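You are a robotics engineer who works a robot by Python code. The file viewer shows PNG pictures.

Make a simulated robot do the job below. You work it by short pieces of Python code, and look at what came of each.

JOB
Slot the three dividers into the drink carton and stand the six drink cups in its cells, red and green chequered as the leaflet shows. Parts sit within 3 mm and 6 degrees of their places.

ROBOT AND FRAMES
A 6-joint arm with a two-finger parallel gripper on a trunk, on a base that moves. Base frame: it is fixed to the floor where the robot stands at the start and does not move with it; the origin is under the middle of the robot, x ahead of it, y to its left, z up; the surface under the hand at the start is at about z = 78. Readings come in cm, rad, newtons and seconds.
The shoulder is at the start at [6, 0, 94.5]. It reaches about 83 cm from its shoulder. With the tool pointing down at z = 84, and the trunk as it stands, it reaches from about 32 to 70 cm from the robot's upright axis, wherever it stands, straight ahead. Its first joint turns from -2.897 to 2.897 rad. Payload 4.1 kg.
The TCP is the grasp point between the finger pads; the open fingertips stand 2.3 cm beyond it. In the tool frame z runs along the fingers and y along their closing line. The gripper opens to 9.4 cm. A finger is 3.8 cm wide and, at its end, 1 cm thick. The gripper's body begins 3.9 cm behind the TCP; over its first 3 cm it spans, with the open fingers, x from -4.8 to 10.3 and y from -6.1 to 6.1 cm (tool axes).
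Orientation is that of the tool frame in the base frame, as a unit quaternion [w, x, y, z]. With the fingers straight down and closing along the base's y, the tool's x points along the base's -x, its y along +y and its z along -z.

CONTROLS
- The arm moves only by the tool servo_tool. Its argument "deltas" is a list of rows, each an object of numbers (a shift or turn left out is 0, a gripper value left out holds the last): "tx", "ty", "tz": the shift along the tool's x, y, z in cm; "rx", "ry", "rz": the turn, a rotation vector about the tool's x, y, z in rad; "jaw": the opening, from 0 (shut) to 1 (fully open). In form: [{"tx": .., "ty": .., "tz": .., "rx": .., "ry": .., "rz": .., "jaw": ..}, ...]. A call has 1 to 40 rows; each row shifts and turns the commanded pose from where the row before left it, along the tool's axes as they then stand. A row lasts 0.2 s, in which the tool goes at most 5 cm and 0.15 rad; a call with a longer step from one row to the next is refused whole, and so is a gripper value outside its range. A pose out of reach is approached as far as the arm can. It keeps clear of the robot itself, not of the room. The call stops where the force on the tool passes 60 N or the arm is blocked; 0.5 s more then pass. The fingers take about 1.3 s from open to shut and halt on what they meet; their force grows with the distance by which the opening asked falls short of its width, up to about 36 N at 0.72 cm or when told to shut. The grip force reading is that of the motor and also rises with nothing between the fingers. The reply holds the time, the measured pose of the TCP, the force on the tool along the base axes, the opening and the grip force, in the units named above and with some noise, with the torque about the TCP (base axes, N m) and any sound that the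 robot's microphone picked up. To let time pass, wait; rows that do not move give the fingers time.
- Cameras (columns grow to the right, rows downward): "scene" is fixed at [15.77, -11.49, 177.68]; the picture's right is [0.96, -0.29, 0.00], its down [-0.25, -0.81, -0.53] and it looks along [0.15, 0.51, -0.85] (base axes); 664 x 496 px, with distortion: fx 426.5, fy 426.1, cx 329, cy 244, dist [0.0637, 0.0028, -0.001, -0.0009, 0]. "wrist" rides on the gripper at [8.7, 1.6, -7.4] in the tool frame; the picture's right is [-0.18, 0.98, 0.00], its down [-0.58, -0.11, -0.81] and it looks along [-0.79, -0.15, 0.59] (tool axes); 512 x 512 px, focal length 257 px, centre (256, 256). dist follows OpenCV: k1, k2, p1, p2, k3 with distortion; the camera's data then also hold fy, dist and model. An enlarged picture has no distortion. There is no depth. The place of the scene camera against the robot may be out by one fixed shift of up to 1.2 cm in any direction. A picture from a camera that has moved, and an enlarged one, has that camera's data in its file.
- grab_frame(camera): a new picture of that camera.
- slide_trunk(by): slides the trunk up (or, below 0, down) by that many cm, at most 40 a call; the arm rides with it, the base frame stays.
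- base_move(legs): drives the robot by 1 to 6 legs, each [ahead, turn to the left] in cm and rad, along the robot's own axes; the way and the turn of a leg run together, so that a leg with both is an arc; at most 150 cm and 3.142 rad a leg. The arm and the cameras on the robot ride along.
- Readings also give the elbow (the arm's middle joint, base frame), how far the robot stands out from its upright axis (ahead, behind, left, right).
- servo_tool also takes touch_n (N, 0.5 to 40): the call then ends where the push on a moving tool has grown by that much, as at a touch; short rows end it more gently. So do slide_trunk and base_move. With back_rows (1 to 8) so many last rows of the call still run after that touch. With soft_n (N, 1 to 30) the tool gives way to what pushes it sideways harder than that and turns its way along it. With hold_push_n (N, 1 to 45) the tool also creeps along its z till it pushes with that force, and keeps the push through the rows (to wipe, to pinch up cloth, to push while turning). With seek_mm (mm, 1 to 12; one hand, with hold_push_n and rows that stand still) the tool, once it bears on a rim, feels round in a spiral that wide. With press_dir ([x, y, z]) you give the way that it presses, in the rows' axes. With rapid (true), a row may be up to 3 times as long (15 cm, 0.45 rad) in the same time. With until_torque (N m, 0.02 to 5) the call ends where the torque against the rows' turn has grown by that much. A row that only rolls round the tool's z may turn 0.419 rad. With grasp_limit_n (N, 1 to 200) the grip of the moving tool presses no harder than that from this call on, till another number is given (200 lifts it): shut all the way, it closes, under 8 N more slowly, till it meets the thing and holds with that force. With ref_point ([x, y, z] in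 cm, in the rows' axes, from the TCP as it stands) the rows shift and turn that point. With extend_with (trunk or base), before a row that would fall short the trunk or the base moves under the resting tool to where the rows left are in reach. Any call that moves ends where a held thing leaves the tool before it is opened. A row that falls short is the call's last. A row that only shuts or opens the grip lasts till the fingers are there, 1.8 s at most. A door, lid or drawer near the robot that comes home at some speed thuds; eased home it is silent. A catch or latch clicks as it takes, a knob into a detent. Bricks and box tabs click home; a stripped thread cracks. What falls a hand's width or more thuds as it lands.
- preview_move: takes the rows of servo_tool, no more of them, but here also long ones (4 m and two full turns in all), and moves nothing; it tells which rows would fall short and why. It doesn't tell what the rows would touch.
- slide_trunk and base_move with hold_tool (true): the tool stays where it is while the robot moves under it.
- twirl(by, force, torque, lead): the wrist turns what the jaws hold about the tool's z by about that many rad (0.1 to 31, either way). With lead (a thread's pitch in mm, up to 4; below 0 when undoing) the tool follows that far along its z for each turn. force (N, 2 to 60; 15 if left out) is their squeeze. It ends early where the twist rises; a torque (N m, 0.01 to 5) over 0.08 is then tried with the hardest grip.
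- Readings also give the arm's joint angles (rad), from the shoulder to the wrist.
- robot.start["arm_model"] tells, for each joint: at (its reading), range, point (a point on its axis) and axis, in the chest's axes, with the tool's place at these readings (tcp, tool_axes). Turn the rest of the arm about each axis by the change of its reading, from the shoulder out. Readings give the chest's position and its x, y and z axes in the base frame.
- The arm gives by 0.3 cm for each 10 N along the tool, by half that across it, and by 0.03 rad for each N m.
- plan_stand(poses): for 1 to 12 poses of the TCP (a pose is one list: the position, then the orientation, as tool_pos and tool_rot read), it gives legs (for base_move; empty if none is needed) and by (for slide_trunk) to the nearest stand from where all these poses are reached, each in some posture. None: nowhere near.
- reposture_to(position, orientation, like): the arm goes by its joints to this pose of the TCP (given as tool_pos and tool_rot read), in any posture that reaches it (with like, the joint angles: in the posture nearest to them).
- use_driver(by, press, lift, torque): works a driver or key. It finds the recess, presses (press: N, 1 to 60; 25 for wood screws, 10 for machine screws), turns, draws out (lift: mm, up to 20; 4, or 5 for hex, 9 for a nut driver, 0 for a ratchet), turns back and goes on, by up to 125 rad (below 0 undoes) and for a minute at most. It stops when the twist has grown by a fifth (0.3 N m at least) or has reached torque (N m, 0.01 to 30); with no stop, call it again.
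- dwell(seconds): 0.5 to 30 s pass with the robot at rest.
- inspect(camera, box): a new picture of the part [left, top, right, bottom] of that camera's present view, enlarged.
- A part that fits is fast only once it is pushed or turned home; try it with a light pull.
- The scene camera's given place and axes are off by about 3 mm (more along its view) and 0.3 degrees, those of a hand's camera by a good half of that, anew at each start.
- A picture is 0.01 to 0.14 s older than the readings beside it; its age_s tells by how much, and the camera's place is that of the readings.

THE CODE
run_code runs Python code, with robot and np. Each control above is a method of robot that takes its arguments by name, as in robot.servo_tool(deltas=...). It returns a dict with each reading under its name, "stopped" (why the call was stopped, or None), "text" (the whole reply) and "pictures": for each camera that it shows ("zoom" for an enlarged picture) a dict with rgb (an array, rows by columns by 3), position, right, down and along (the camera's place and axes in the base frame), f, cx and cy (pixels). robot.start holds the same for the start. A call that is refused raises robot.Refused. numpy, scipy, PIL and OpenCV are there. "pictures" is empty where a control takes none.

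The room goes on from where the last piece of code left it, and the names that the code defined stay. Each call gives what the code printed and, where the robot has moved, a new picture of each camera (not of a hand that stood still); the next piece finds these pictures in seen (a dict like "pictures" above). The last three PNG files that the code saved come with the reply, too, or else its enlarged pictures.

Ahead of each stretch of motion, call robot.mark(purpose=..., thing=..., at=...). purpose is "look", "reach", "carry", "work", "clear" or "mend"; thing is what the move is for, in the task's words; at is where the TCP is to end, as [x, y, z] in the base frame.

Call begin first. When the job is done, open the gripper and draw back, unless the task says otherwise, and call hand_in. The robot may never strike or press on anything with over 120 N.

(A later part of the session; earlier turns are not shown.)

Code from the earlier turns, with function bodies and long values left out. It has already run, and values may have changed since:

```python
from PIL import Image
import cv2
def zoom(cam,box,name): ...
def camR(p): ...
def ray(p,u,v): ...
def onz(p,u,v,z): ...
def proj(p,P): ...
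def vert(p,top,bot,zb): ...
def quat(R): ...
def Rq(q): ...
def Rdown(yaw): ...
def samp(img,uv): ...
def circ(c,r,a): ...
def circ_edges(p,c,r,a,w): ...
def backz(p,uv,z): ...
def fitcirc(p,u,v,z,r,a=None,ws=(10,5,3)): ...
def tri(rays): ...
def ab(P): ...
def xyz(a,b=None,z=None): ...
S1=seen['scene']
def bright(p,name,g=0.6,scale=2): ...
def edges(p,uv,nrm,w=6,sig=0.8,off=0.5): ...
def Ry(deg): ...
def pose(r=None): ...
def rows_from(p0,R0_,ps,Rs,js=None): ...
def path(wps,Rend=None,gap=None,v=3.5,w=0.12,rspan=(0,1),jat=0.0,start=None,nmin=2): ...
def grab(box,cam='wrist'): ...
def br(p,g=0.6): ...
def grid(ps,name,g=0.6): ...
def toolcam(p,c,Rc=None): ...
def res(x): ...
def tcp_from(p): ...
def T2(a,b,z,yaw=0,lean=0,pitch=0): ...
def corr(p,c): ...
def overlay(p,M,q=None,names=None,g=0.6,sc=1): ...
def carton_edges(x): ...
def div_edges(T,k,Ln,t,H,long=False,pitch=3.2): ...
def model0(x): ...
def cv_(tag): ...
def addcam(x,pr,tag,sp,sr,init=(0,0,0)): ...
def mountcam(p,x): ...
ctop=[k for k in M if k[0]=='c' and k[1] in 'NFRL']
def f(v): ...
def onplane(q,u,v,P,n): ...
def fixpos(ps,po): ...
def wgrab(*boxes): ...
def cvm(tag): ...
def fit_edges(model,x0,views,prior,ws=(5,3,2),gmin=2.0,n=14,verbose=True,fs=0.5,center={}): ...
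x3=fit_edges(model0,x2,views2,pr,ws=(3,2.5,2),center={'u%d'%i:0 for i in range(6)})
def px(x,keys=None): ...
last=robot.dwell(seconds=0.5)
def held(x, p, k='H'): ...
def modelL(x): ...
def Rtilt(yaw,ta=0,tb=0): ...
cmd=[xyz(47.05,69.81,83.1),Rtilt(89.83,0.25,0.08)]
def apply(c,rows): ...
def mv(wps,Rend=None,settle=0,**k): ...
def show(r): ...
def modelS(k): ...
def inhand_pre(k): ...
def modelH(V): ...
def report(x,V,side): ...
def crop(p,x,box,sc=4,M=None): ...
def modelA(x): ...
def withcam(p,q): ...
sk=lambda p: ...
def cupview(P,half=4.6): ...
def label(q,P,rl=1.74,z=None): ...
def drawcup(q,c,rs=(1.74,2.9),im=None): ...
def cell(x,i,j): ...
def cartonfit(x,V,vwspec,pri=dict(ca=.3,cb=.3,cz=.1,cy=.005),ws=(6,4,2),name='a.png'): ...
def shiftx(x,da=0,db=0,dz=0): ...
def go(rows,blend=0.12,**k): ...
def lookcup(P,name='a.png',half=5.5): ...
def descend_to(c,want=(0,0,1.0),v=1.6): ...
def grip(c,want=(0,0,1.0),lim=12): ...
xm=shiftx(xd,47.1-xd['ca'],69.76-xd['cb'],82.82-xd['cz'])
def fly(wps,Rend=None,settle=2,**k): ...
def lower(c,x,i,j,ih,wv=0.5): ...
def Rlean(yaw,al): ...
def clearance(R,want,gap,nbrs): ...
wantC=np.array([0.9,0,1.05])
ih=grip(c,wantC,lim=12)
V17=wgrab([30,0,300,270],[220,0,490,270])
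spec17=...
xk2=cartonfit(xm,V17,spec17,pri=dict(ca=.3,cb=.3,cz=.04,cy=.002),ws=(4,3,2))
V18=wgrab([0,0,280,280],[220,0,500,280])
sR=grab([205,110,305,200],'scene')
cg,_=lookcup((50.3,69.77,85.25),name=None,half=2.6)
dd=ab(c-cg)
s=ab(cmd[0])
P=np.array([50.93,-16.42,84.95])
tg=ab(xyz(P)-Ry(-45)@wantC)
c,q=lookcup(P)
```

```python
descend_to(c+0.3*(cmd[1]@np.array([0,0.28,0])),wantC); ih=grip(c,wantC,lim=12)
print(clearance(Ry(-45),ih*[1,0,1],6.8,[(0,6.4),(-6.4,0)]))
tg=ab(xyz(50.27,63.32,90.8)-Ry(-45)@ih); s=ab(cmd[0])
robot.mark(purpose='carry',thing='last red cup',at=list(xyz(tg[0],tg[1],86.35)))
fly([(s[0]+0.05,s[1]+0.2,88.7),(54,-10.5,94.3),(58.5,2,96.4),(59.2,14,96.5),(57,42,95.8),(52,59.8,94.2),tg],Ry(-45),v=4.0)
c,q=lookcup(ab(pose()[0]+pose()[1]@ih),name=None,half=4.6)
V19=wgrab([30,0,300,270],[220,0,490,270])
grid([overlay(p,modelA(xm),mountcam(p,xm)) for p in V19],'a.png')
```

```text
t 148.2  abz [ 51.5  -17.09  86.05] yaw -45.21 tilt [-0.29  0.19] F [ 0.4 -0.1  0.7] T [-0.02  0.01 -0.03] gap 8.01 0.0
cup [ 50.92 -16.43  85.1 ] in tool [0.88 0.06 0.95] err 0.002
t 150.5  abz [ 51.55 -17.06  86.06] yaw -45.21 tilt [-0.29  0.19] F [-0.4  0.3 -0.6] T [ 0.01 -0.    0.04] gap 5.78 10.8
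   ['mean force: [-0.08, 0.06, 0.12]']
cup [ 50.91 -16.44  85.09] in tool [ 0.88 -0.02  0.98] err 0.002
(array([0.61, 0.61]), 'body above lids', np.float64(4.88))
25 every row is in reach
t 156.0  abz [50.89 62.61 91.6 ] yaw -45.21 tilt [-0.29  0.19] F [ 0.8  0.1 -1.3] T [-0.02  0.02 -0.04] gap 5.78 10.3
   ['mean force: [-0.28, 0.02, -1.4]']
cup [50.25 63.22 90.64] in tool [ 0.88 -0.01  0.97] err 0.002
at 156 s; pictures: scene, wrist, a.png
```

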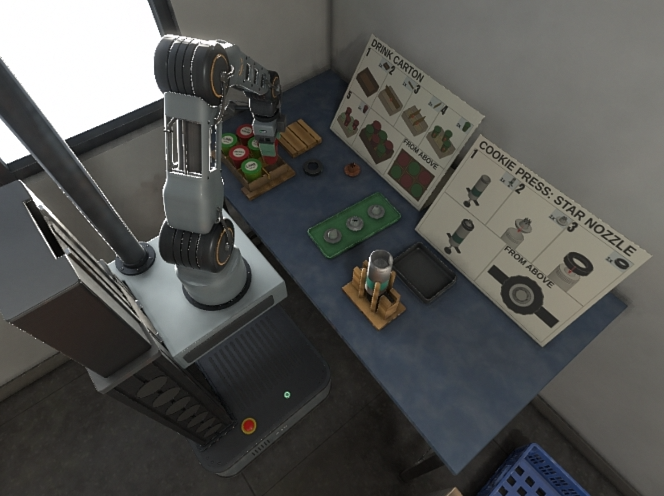

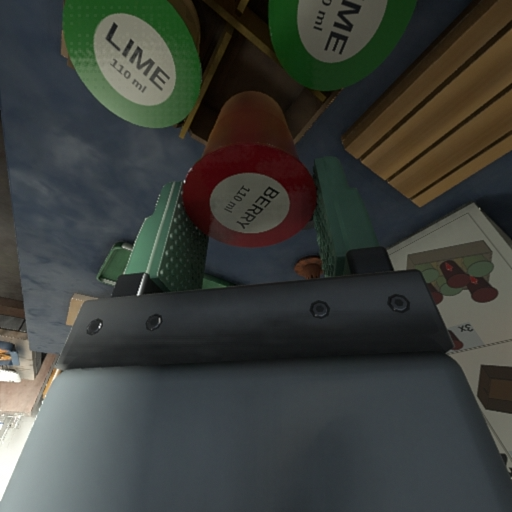

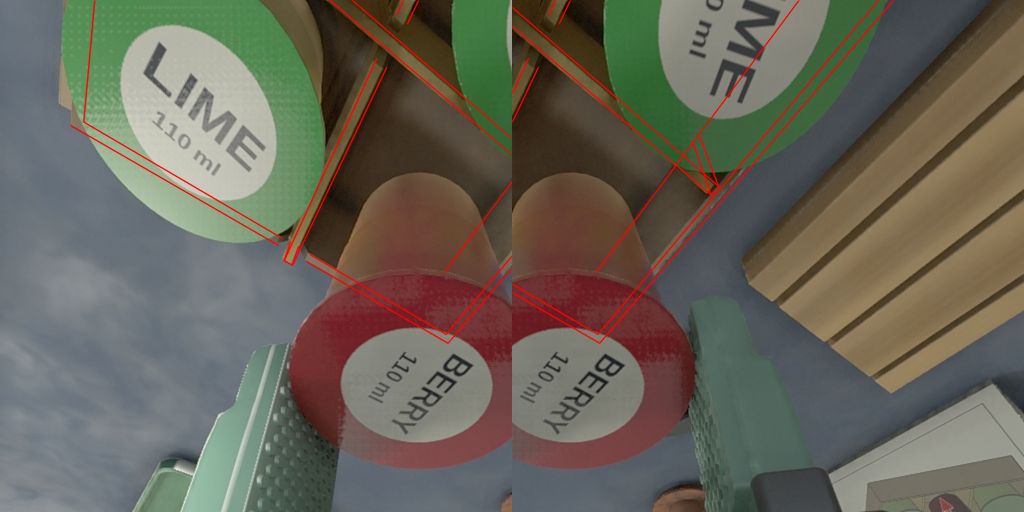

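```python
cg,_=lookcup((43.95,63.35,85.25),name=None,half=3.0)
spec19=[(0,['Ln0','Lf0'],None),(0,['Qn0','Qf0'],lambda p,uv:uv[:,0]<455),(0,['cRof','cRif'],lambda p,uv:uv[:,0]<332),(1,['cFo','cFi'],lambda p,uv:(uv[:,1]>180)&(uv[:,1]<262))]
xl=cartonfit(shiftx(xm,-0.02,0.03,-0.08),V19,spec19,pri=dict(ca=.3,cb=.3,cz=.04,cy=.002),ws=(4,3,2))
print('green front right - cell',ab(cg)-cell(xl,-1,-1))
lower(c,xl,1,-1,ih,wv=0.6)
c,q=lookcup(ab(pose()[0]+pose()[1]@ih),name=None,half=4.6)
cg,_=lookcup((43.95,63.35,85.25),name=None,half=2.6); print('red - green',ab(c-cg))
sR=grab([205,110,305,200],'scene'); bright(sR,'b.png')
```

```text
cup [43.97 63.22 85.13] in tool [ 5.29 -4.46  6.5 ] err 0.002
2cRof:5/-0.5 2cRif:4/-0.7 3cFo:8/0.5
n 136 med 0.15
{'ca': 47.033, 'cb': 69.683, 'cz': 82.683, 'cy': 0.0031}
green front right - cell [ 0.114 -0.054  2.445]
visual [0.   0.07] commanded [-0.    0.01]
t 159.5 STOP stopped in row 15: the force on the tool changed by as much as was ask abz [50.9  62.78 86.21] yaw -45.21 tilt [-0.29  0.19] F [0.2 0.6 0.3] T [ 0.02  0.02 -0.05] gap 5.78 10.7
cup [50.27 63.39 85.25] in tool [ 0.87 -0.02  0.97] err 0.002
cup [43.95 63.23 85.23] in tool [ 5.22 -4.6   1.  ] err 0.002
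red - green [6.315 0.162 0.016]
at 160 s; pictures: scene, wrist, b.png
```

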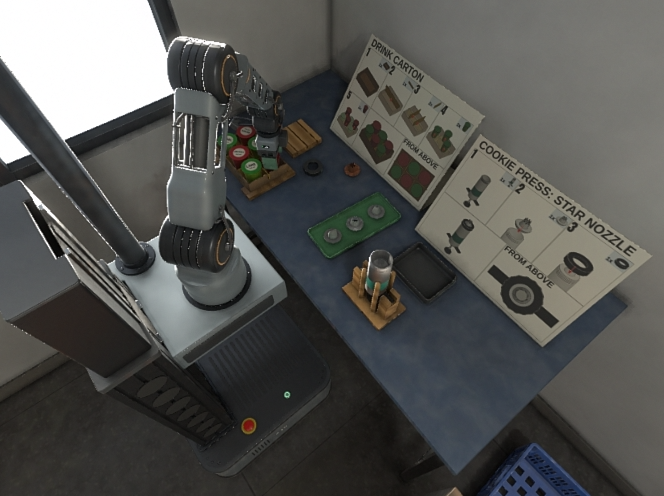

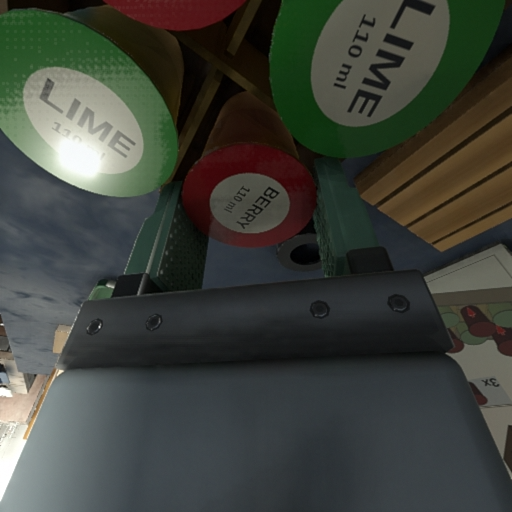

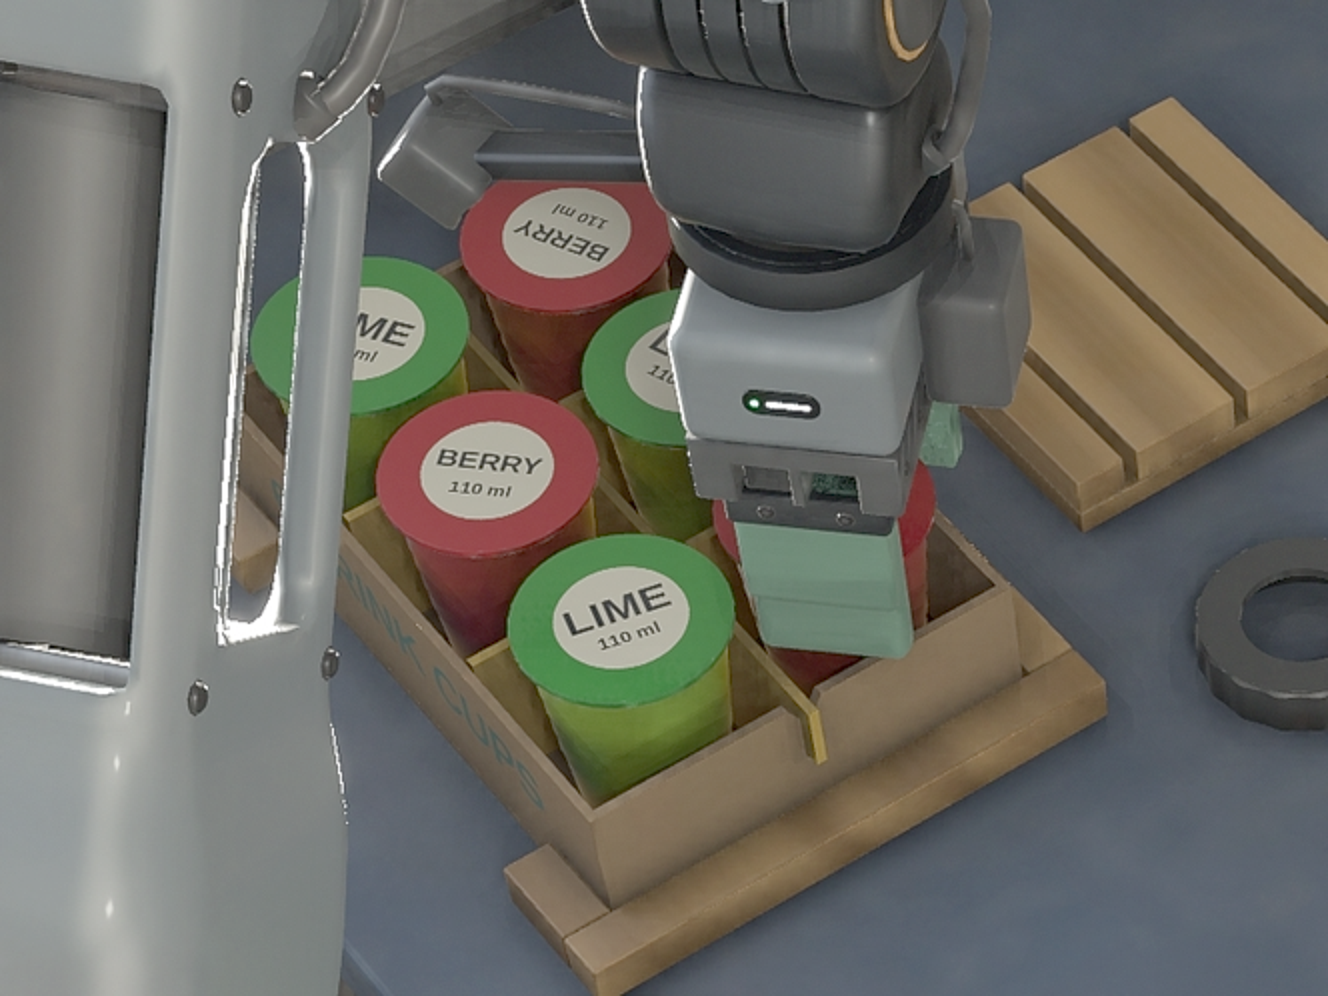

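```python
robot.mark(purpose='clear',thing='last red cup',at=list(xyz(42,67,105)))
go([{'jaw':6.9/9.4}])
s=ab(cmd[0])
fly([(s[0],s[1],89.5),(48,64,97),(42,67,105)],Ry(0),v=3.5,rspan=(0.2,1.0),gap=9.4,jat=0.4)
VF=wgrab([150,0,400,250],[160,10,300,150],[260,0,400,140],[160,80,300,220],[260,70,400,210])
bright(VF[0],'a.png')
sF=grab([205,110,305,200],'scene'); bright(sF,'b.png')
```

```text
t 160.3  abz [50.89 62.8  86.2 ] yaw -45.21 tilt [-0.29  0.19] F [-0.  -0.4 -0.5] T [ 0.    0.03 -0.02] gap 6.96 0.2
   ['mean force: [-0.23, 0.23, 0.65]']
11 every row is in reach
t 163.0  abz [ 41.95  66.94 105.04] yaw 0.12 tilt [-0.02 -0.11] F [-0.6 -0.1  0.2] T [ 0.    0.   -0.02] gap 9.42 0.0
   ['mean force: [-0.27, -0.2, -0.04]']
at 163 s; pictures: scene, wrist, a.png, b.png
```

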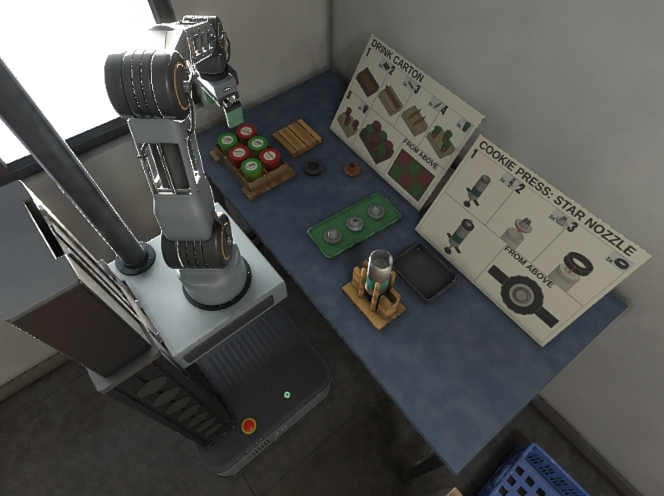

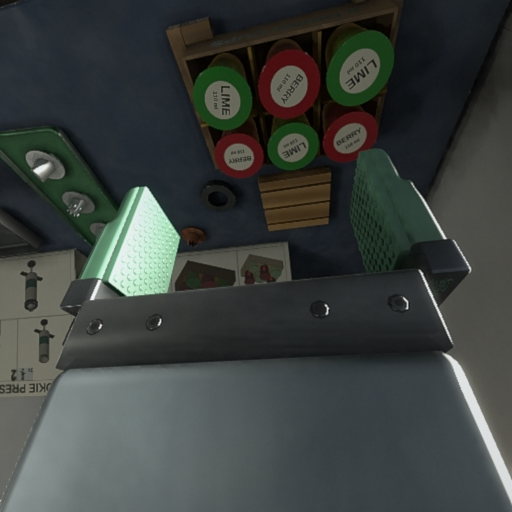

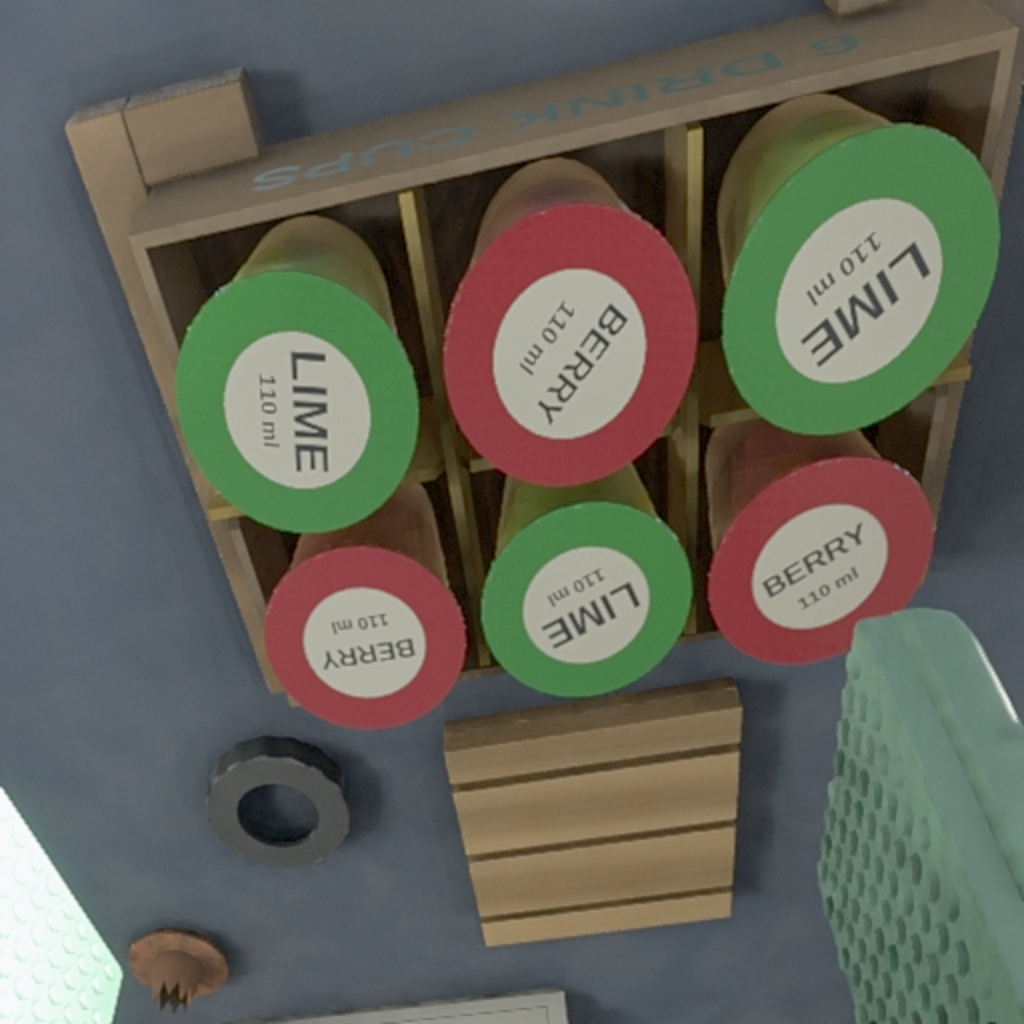

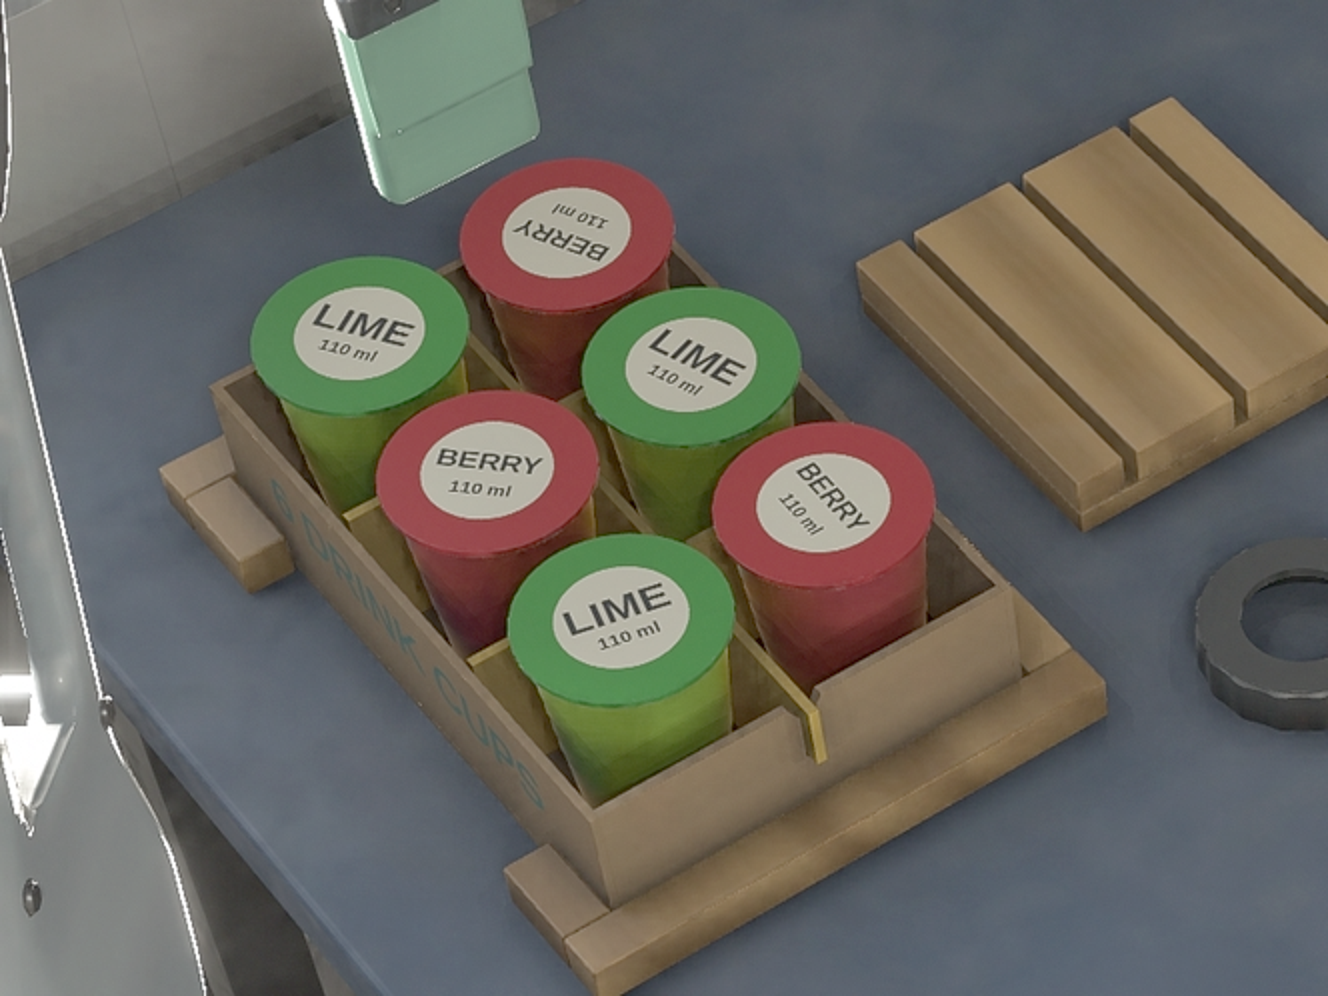

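```python
cs={}
for i in (-1,1):
    for j in (-1,0,1):
        P=cell(xm,i,j)+[0,0,2.47]; q=cupview(P,3.0); cs[i,j]=label(q,P)[0]
def free(p,uv):
    ok=np.ones(len(uv),bool); q=mountcam(p,xm) if 'tcp' in p else cv_('s')(p,x3)
    for c_ in cs.values():
        pts=np.vstack([proj(q,circ(c_,3.05,np.linspace(0,6.28,40))),proj(q,circ(c_-[0,0,2.5],2.6,np.linspace(0,6.28,40)))])
        hull=cv2.convexHull(pts.astype(np.float32)); ok&=np.array([cv2.pointPolygonTest(hull,(float(u),float(v)),False)<0 for u,v in uv])
    return ok
names=ctop+['Ln0','Lf0','Ln1','Lf1','Ln2','Lf2','Pn0','Pf0','Qn0','Qf0']
xz=cartonfit(xm,VF,[(k,names,free) for k in range(1,5)],ws=(6,3,2))
prz=dict(ca=.2,cb=.2,cz=.1,cy=.01,La=.2,Ly=.02,Pb=.2,Py=.03,Qb=.2,Qy=.03)
xz=fit_edges(modelA,xz,[(VF[k],names,mountcam,free) for k in range(1,5)],prz,ws=(3,2))
print('long off %.2f, short left off %.2f, short right off %.2f; turns deg'%(xz['La']-xz['ca'],xz['Pb']-xz['cb']-3.2,xz['Qb']-xz['cb']+3.2),np.degrees([xz[k+'y']-xz['cy'] for k in 'LPQ']).round(2))
for (i,j),c_ in cs.items(): print(i,j,(ab(c_)-cell(xz,i,j)-[0,0,2.5]).round(2))
im=overlay(VF[0],modelA(xz),mountcam(VF[0],xz),names=names,sc=2); Image.fromarray(im).save('a.png')
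d=np.abs(seen['scene']['rgb'].astype(int)-S1['rgb'].astype(int)).max(2); Image.fromarray(np.clip(d*3,0,255).astype(np.uint8)).save('c.png')
```

```text
1cLin:11/0.6 2cFo:3/-0.6 2cRon:5/0.7
n 598 med 0.29
{'ca': 47.12, 'cb': 69.696, 'cz': 82.707, 'cy': 0.0007}
1cLin:11/0.5 1cLof:17/0.5 3cLof:17/0.5
n 600 med 0.17
long off 0.02, short left off 0.05, short right off -0.00; turns deg [-0.08  0.16  0.2 ]
-1 -1 [ 0.11 -0.06  0.02]
-1 0 [0.09 0.06 0.04]
-1 1 [0.02 0.04 0.01]
1 -1 [-0.01  0.09  0.06]
1 0 [-0.02  0.02  0.03]
1 1 [-0.   -0.13  0.04]
at 163 s; pictures: a.png, c.png
```

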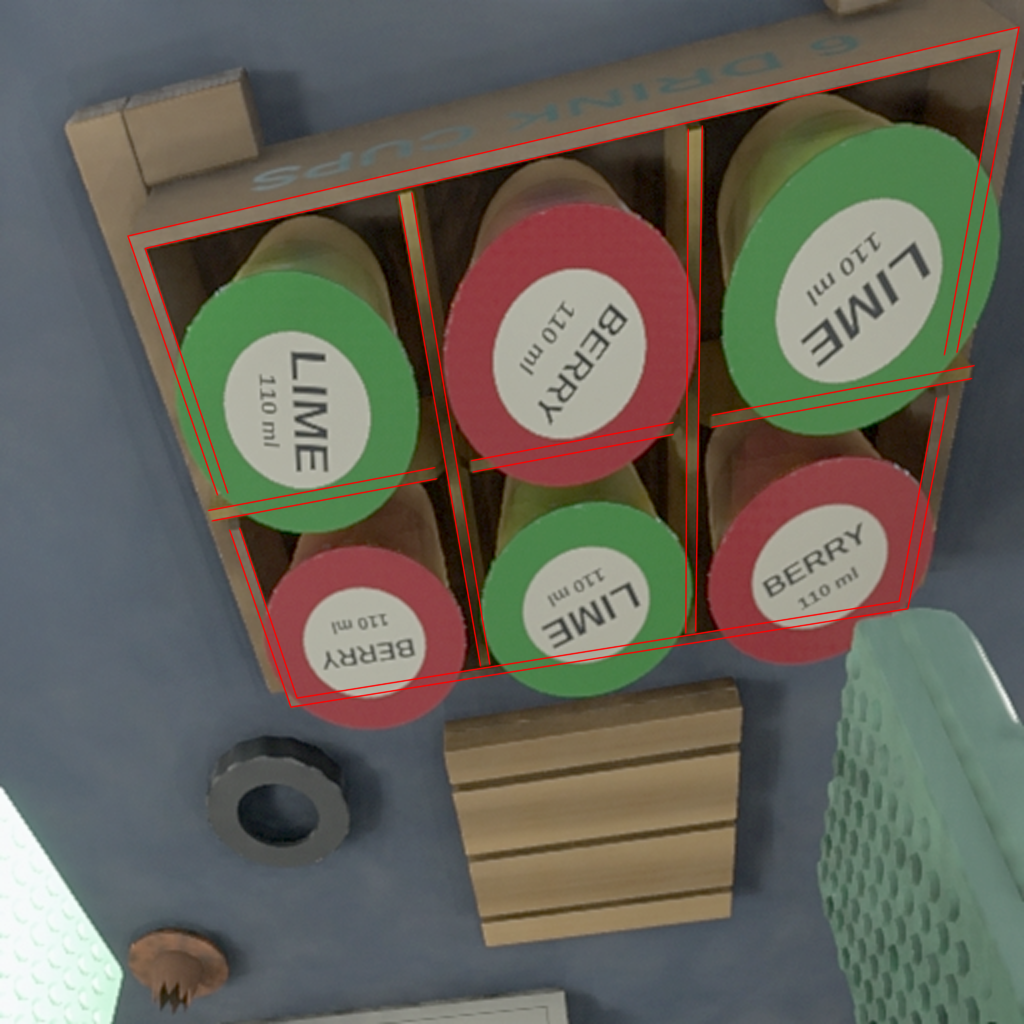

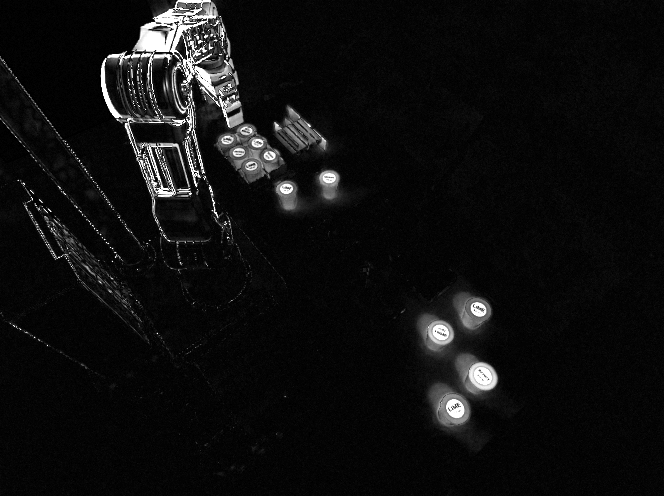

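Request:
hand_in()

```text
Handed in.
```

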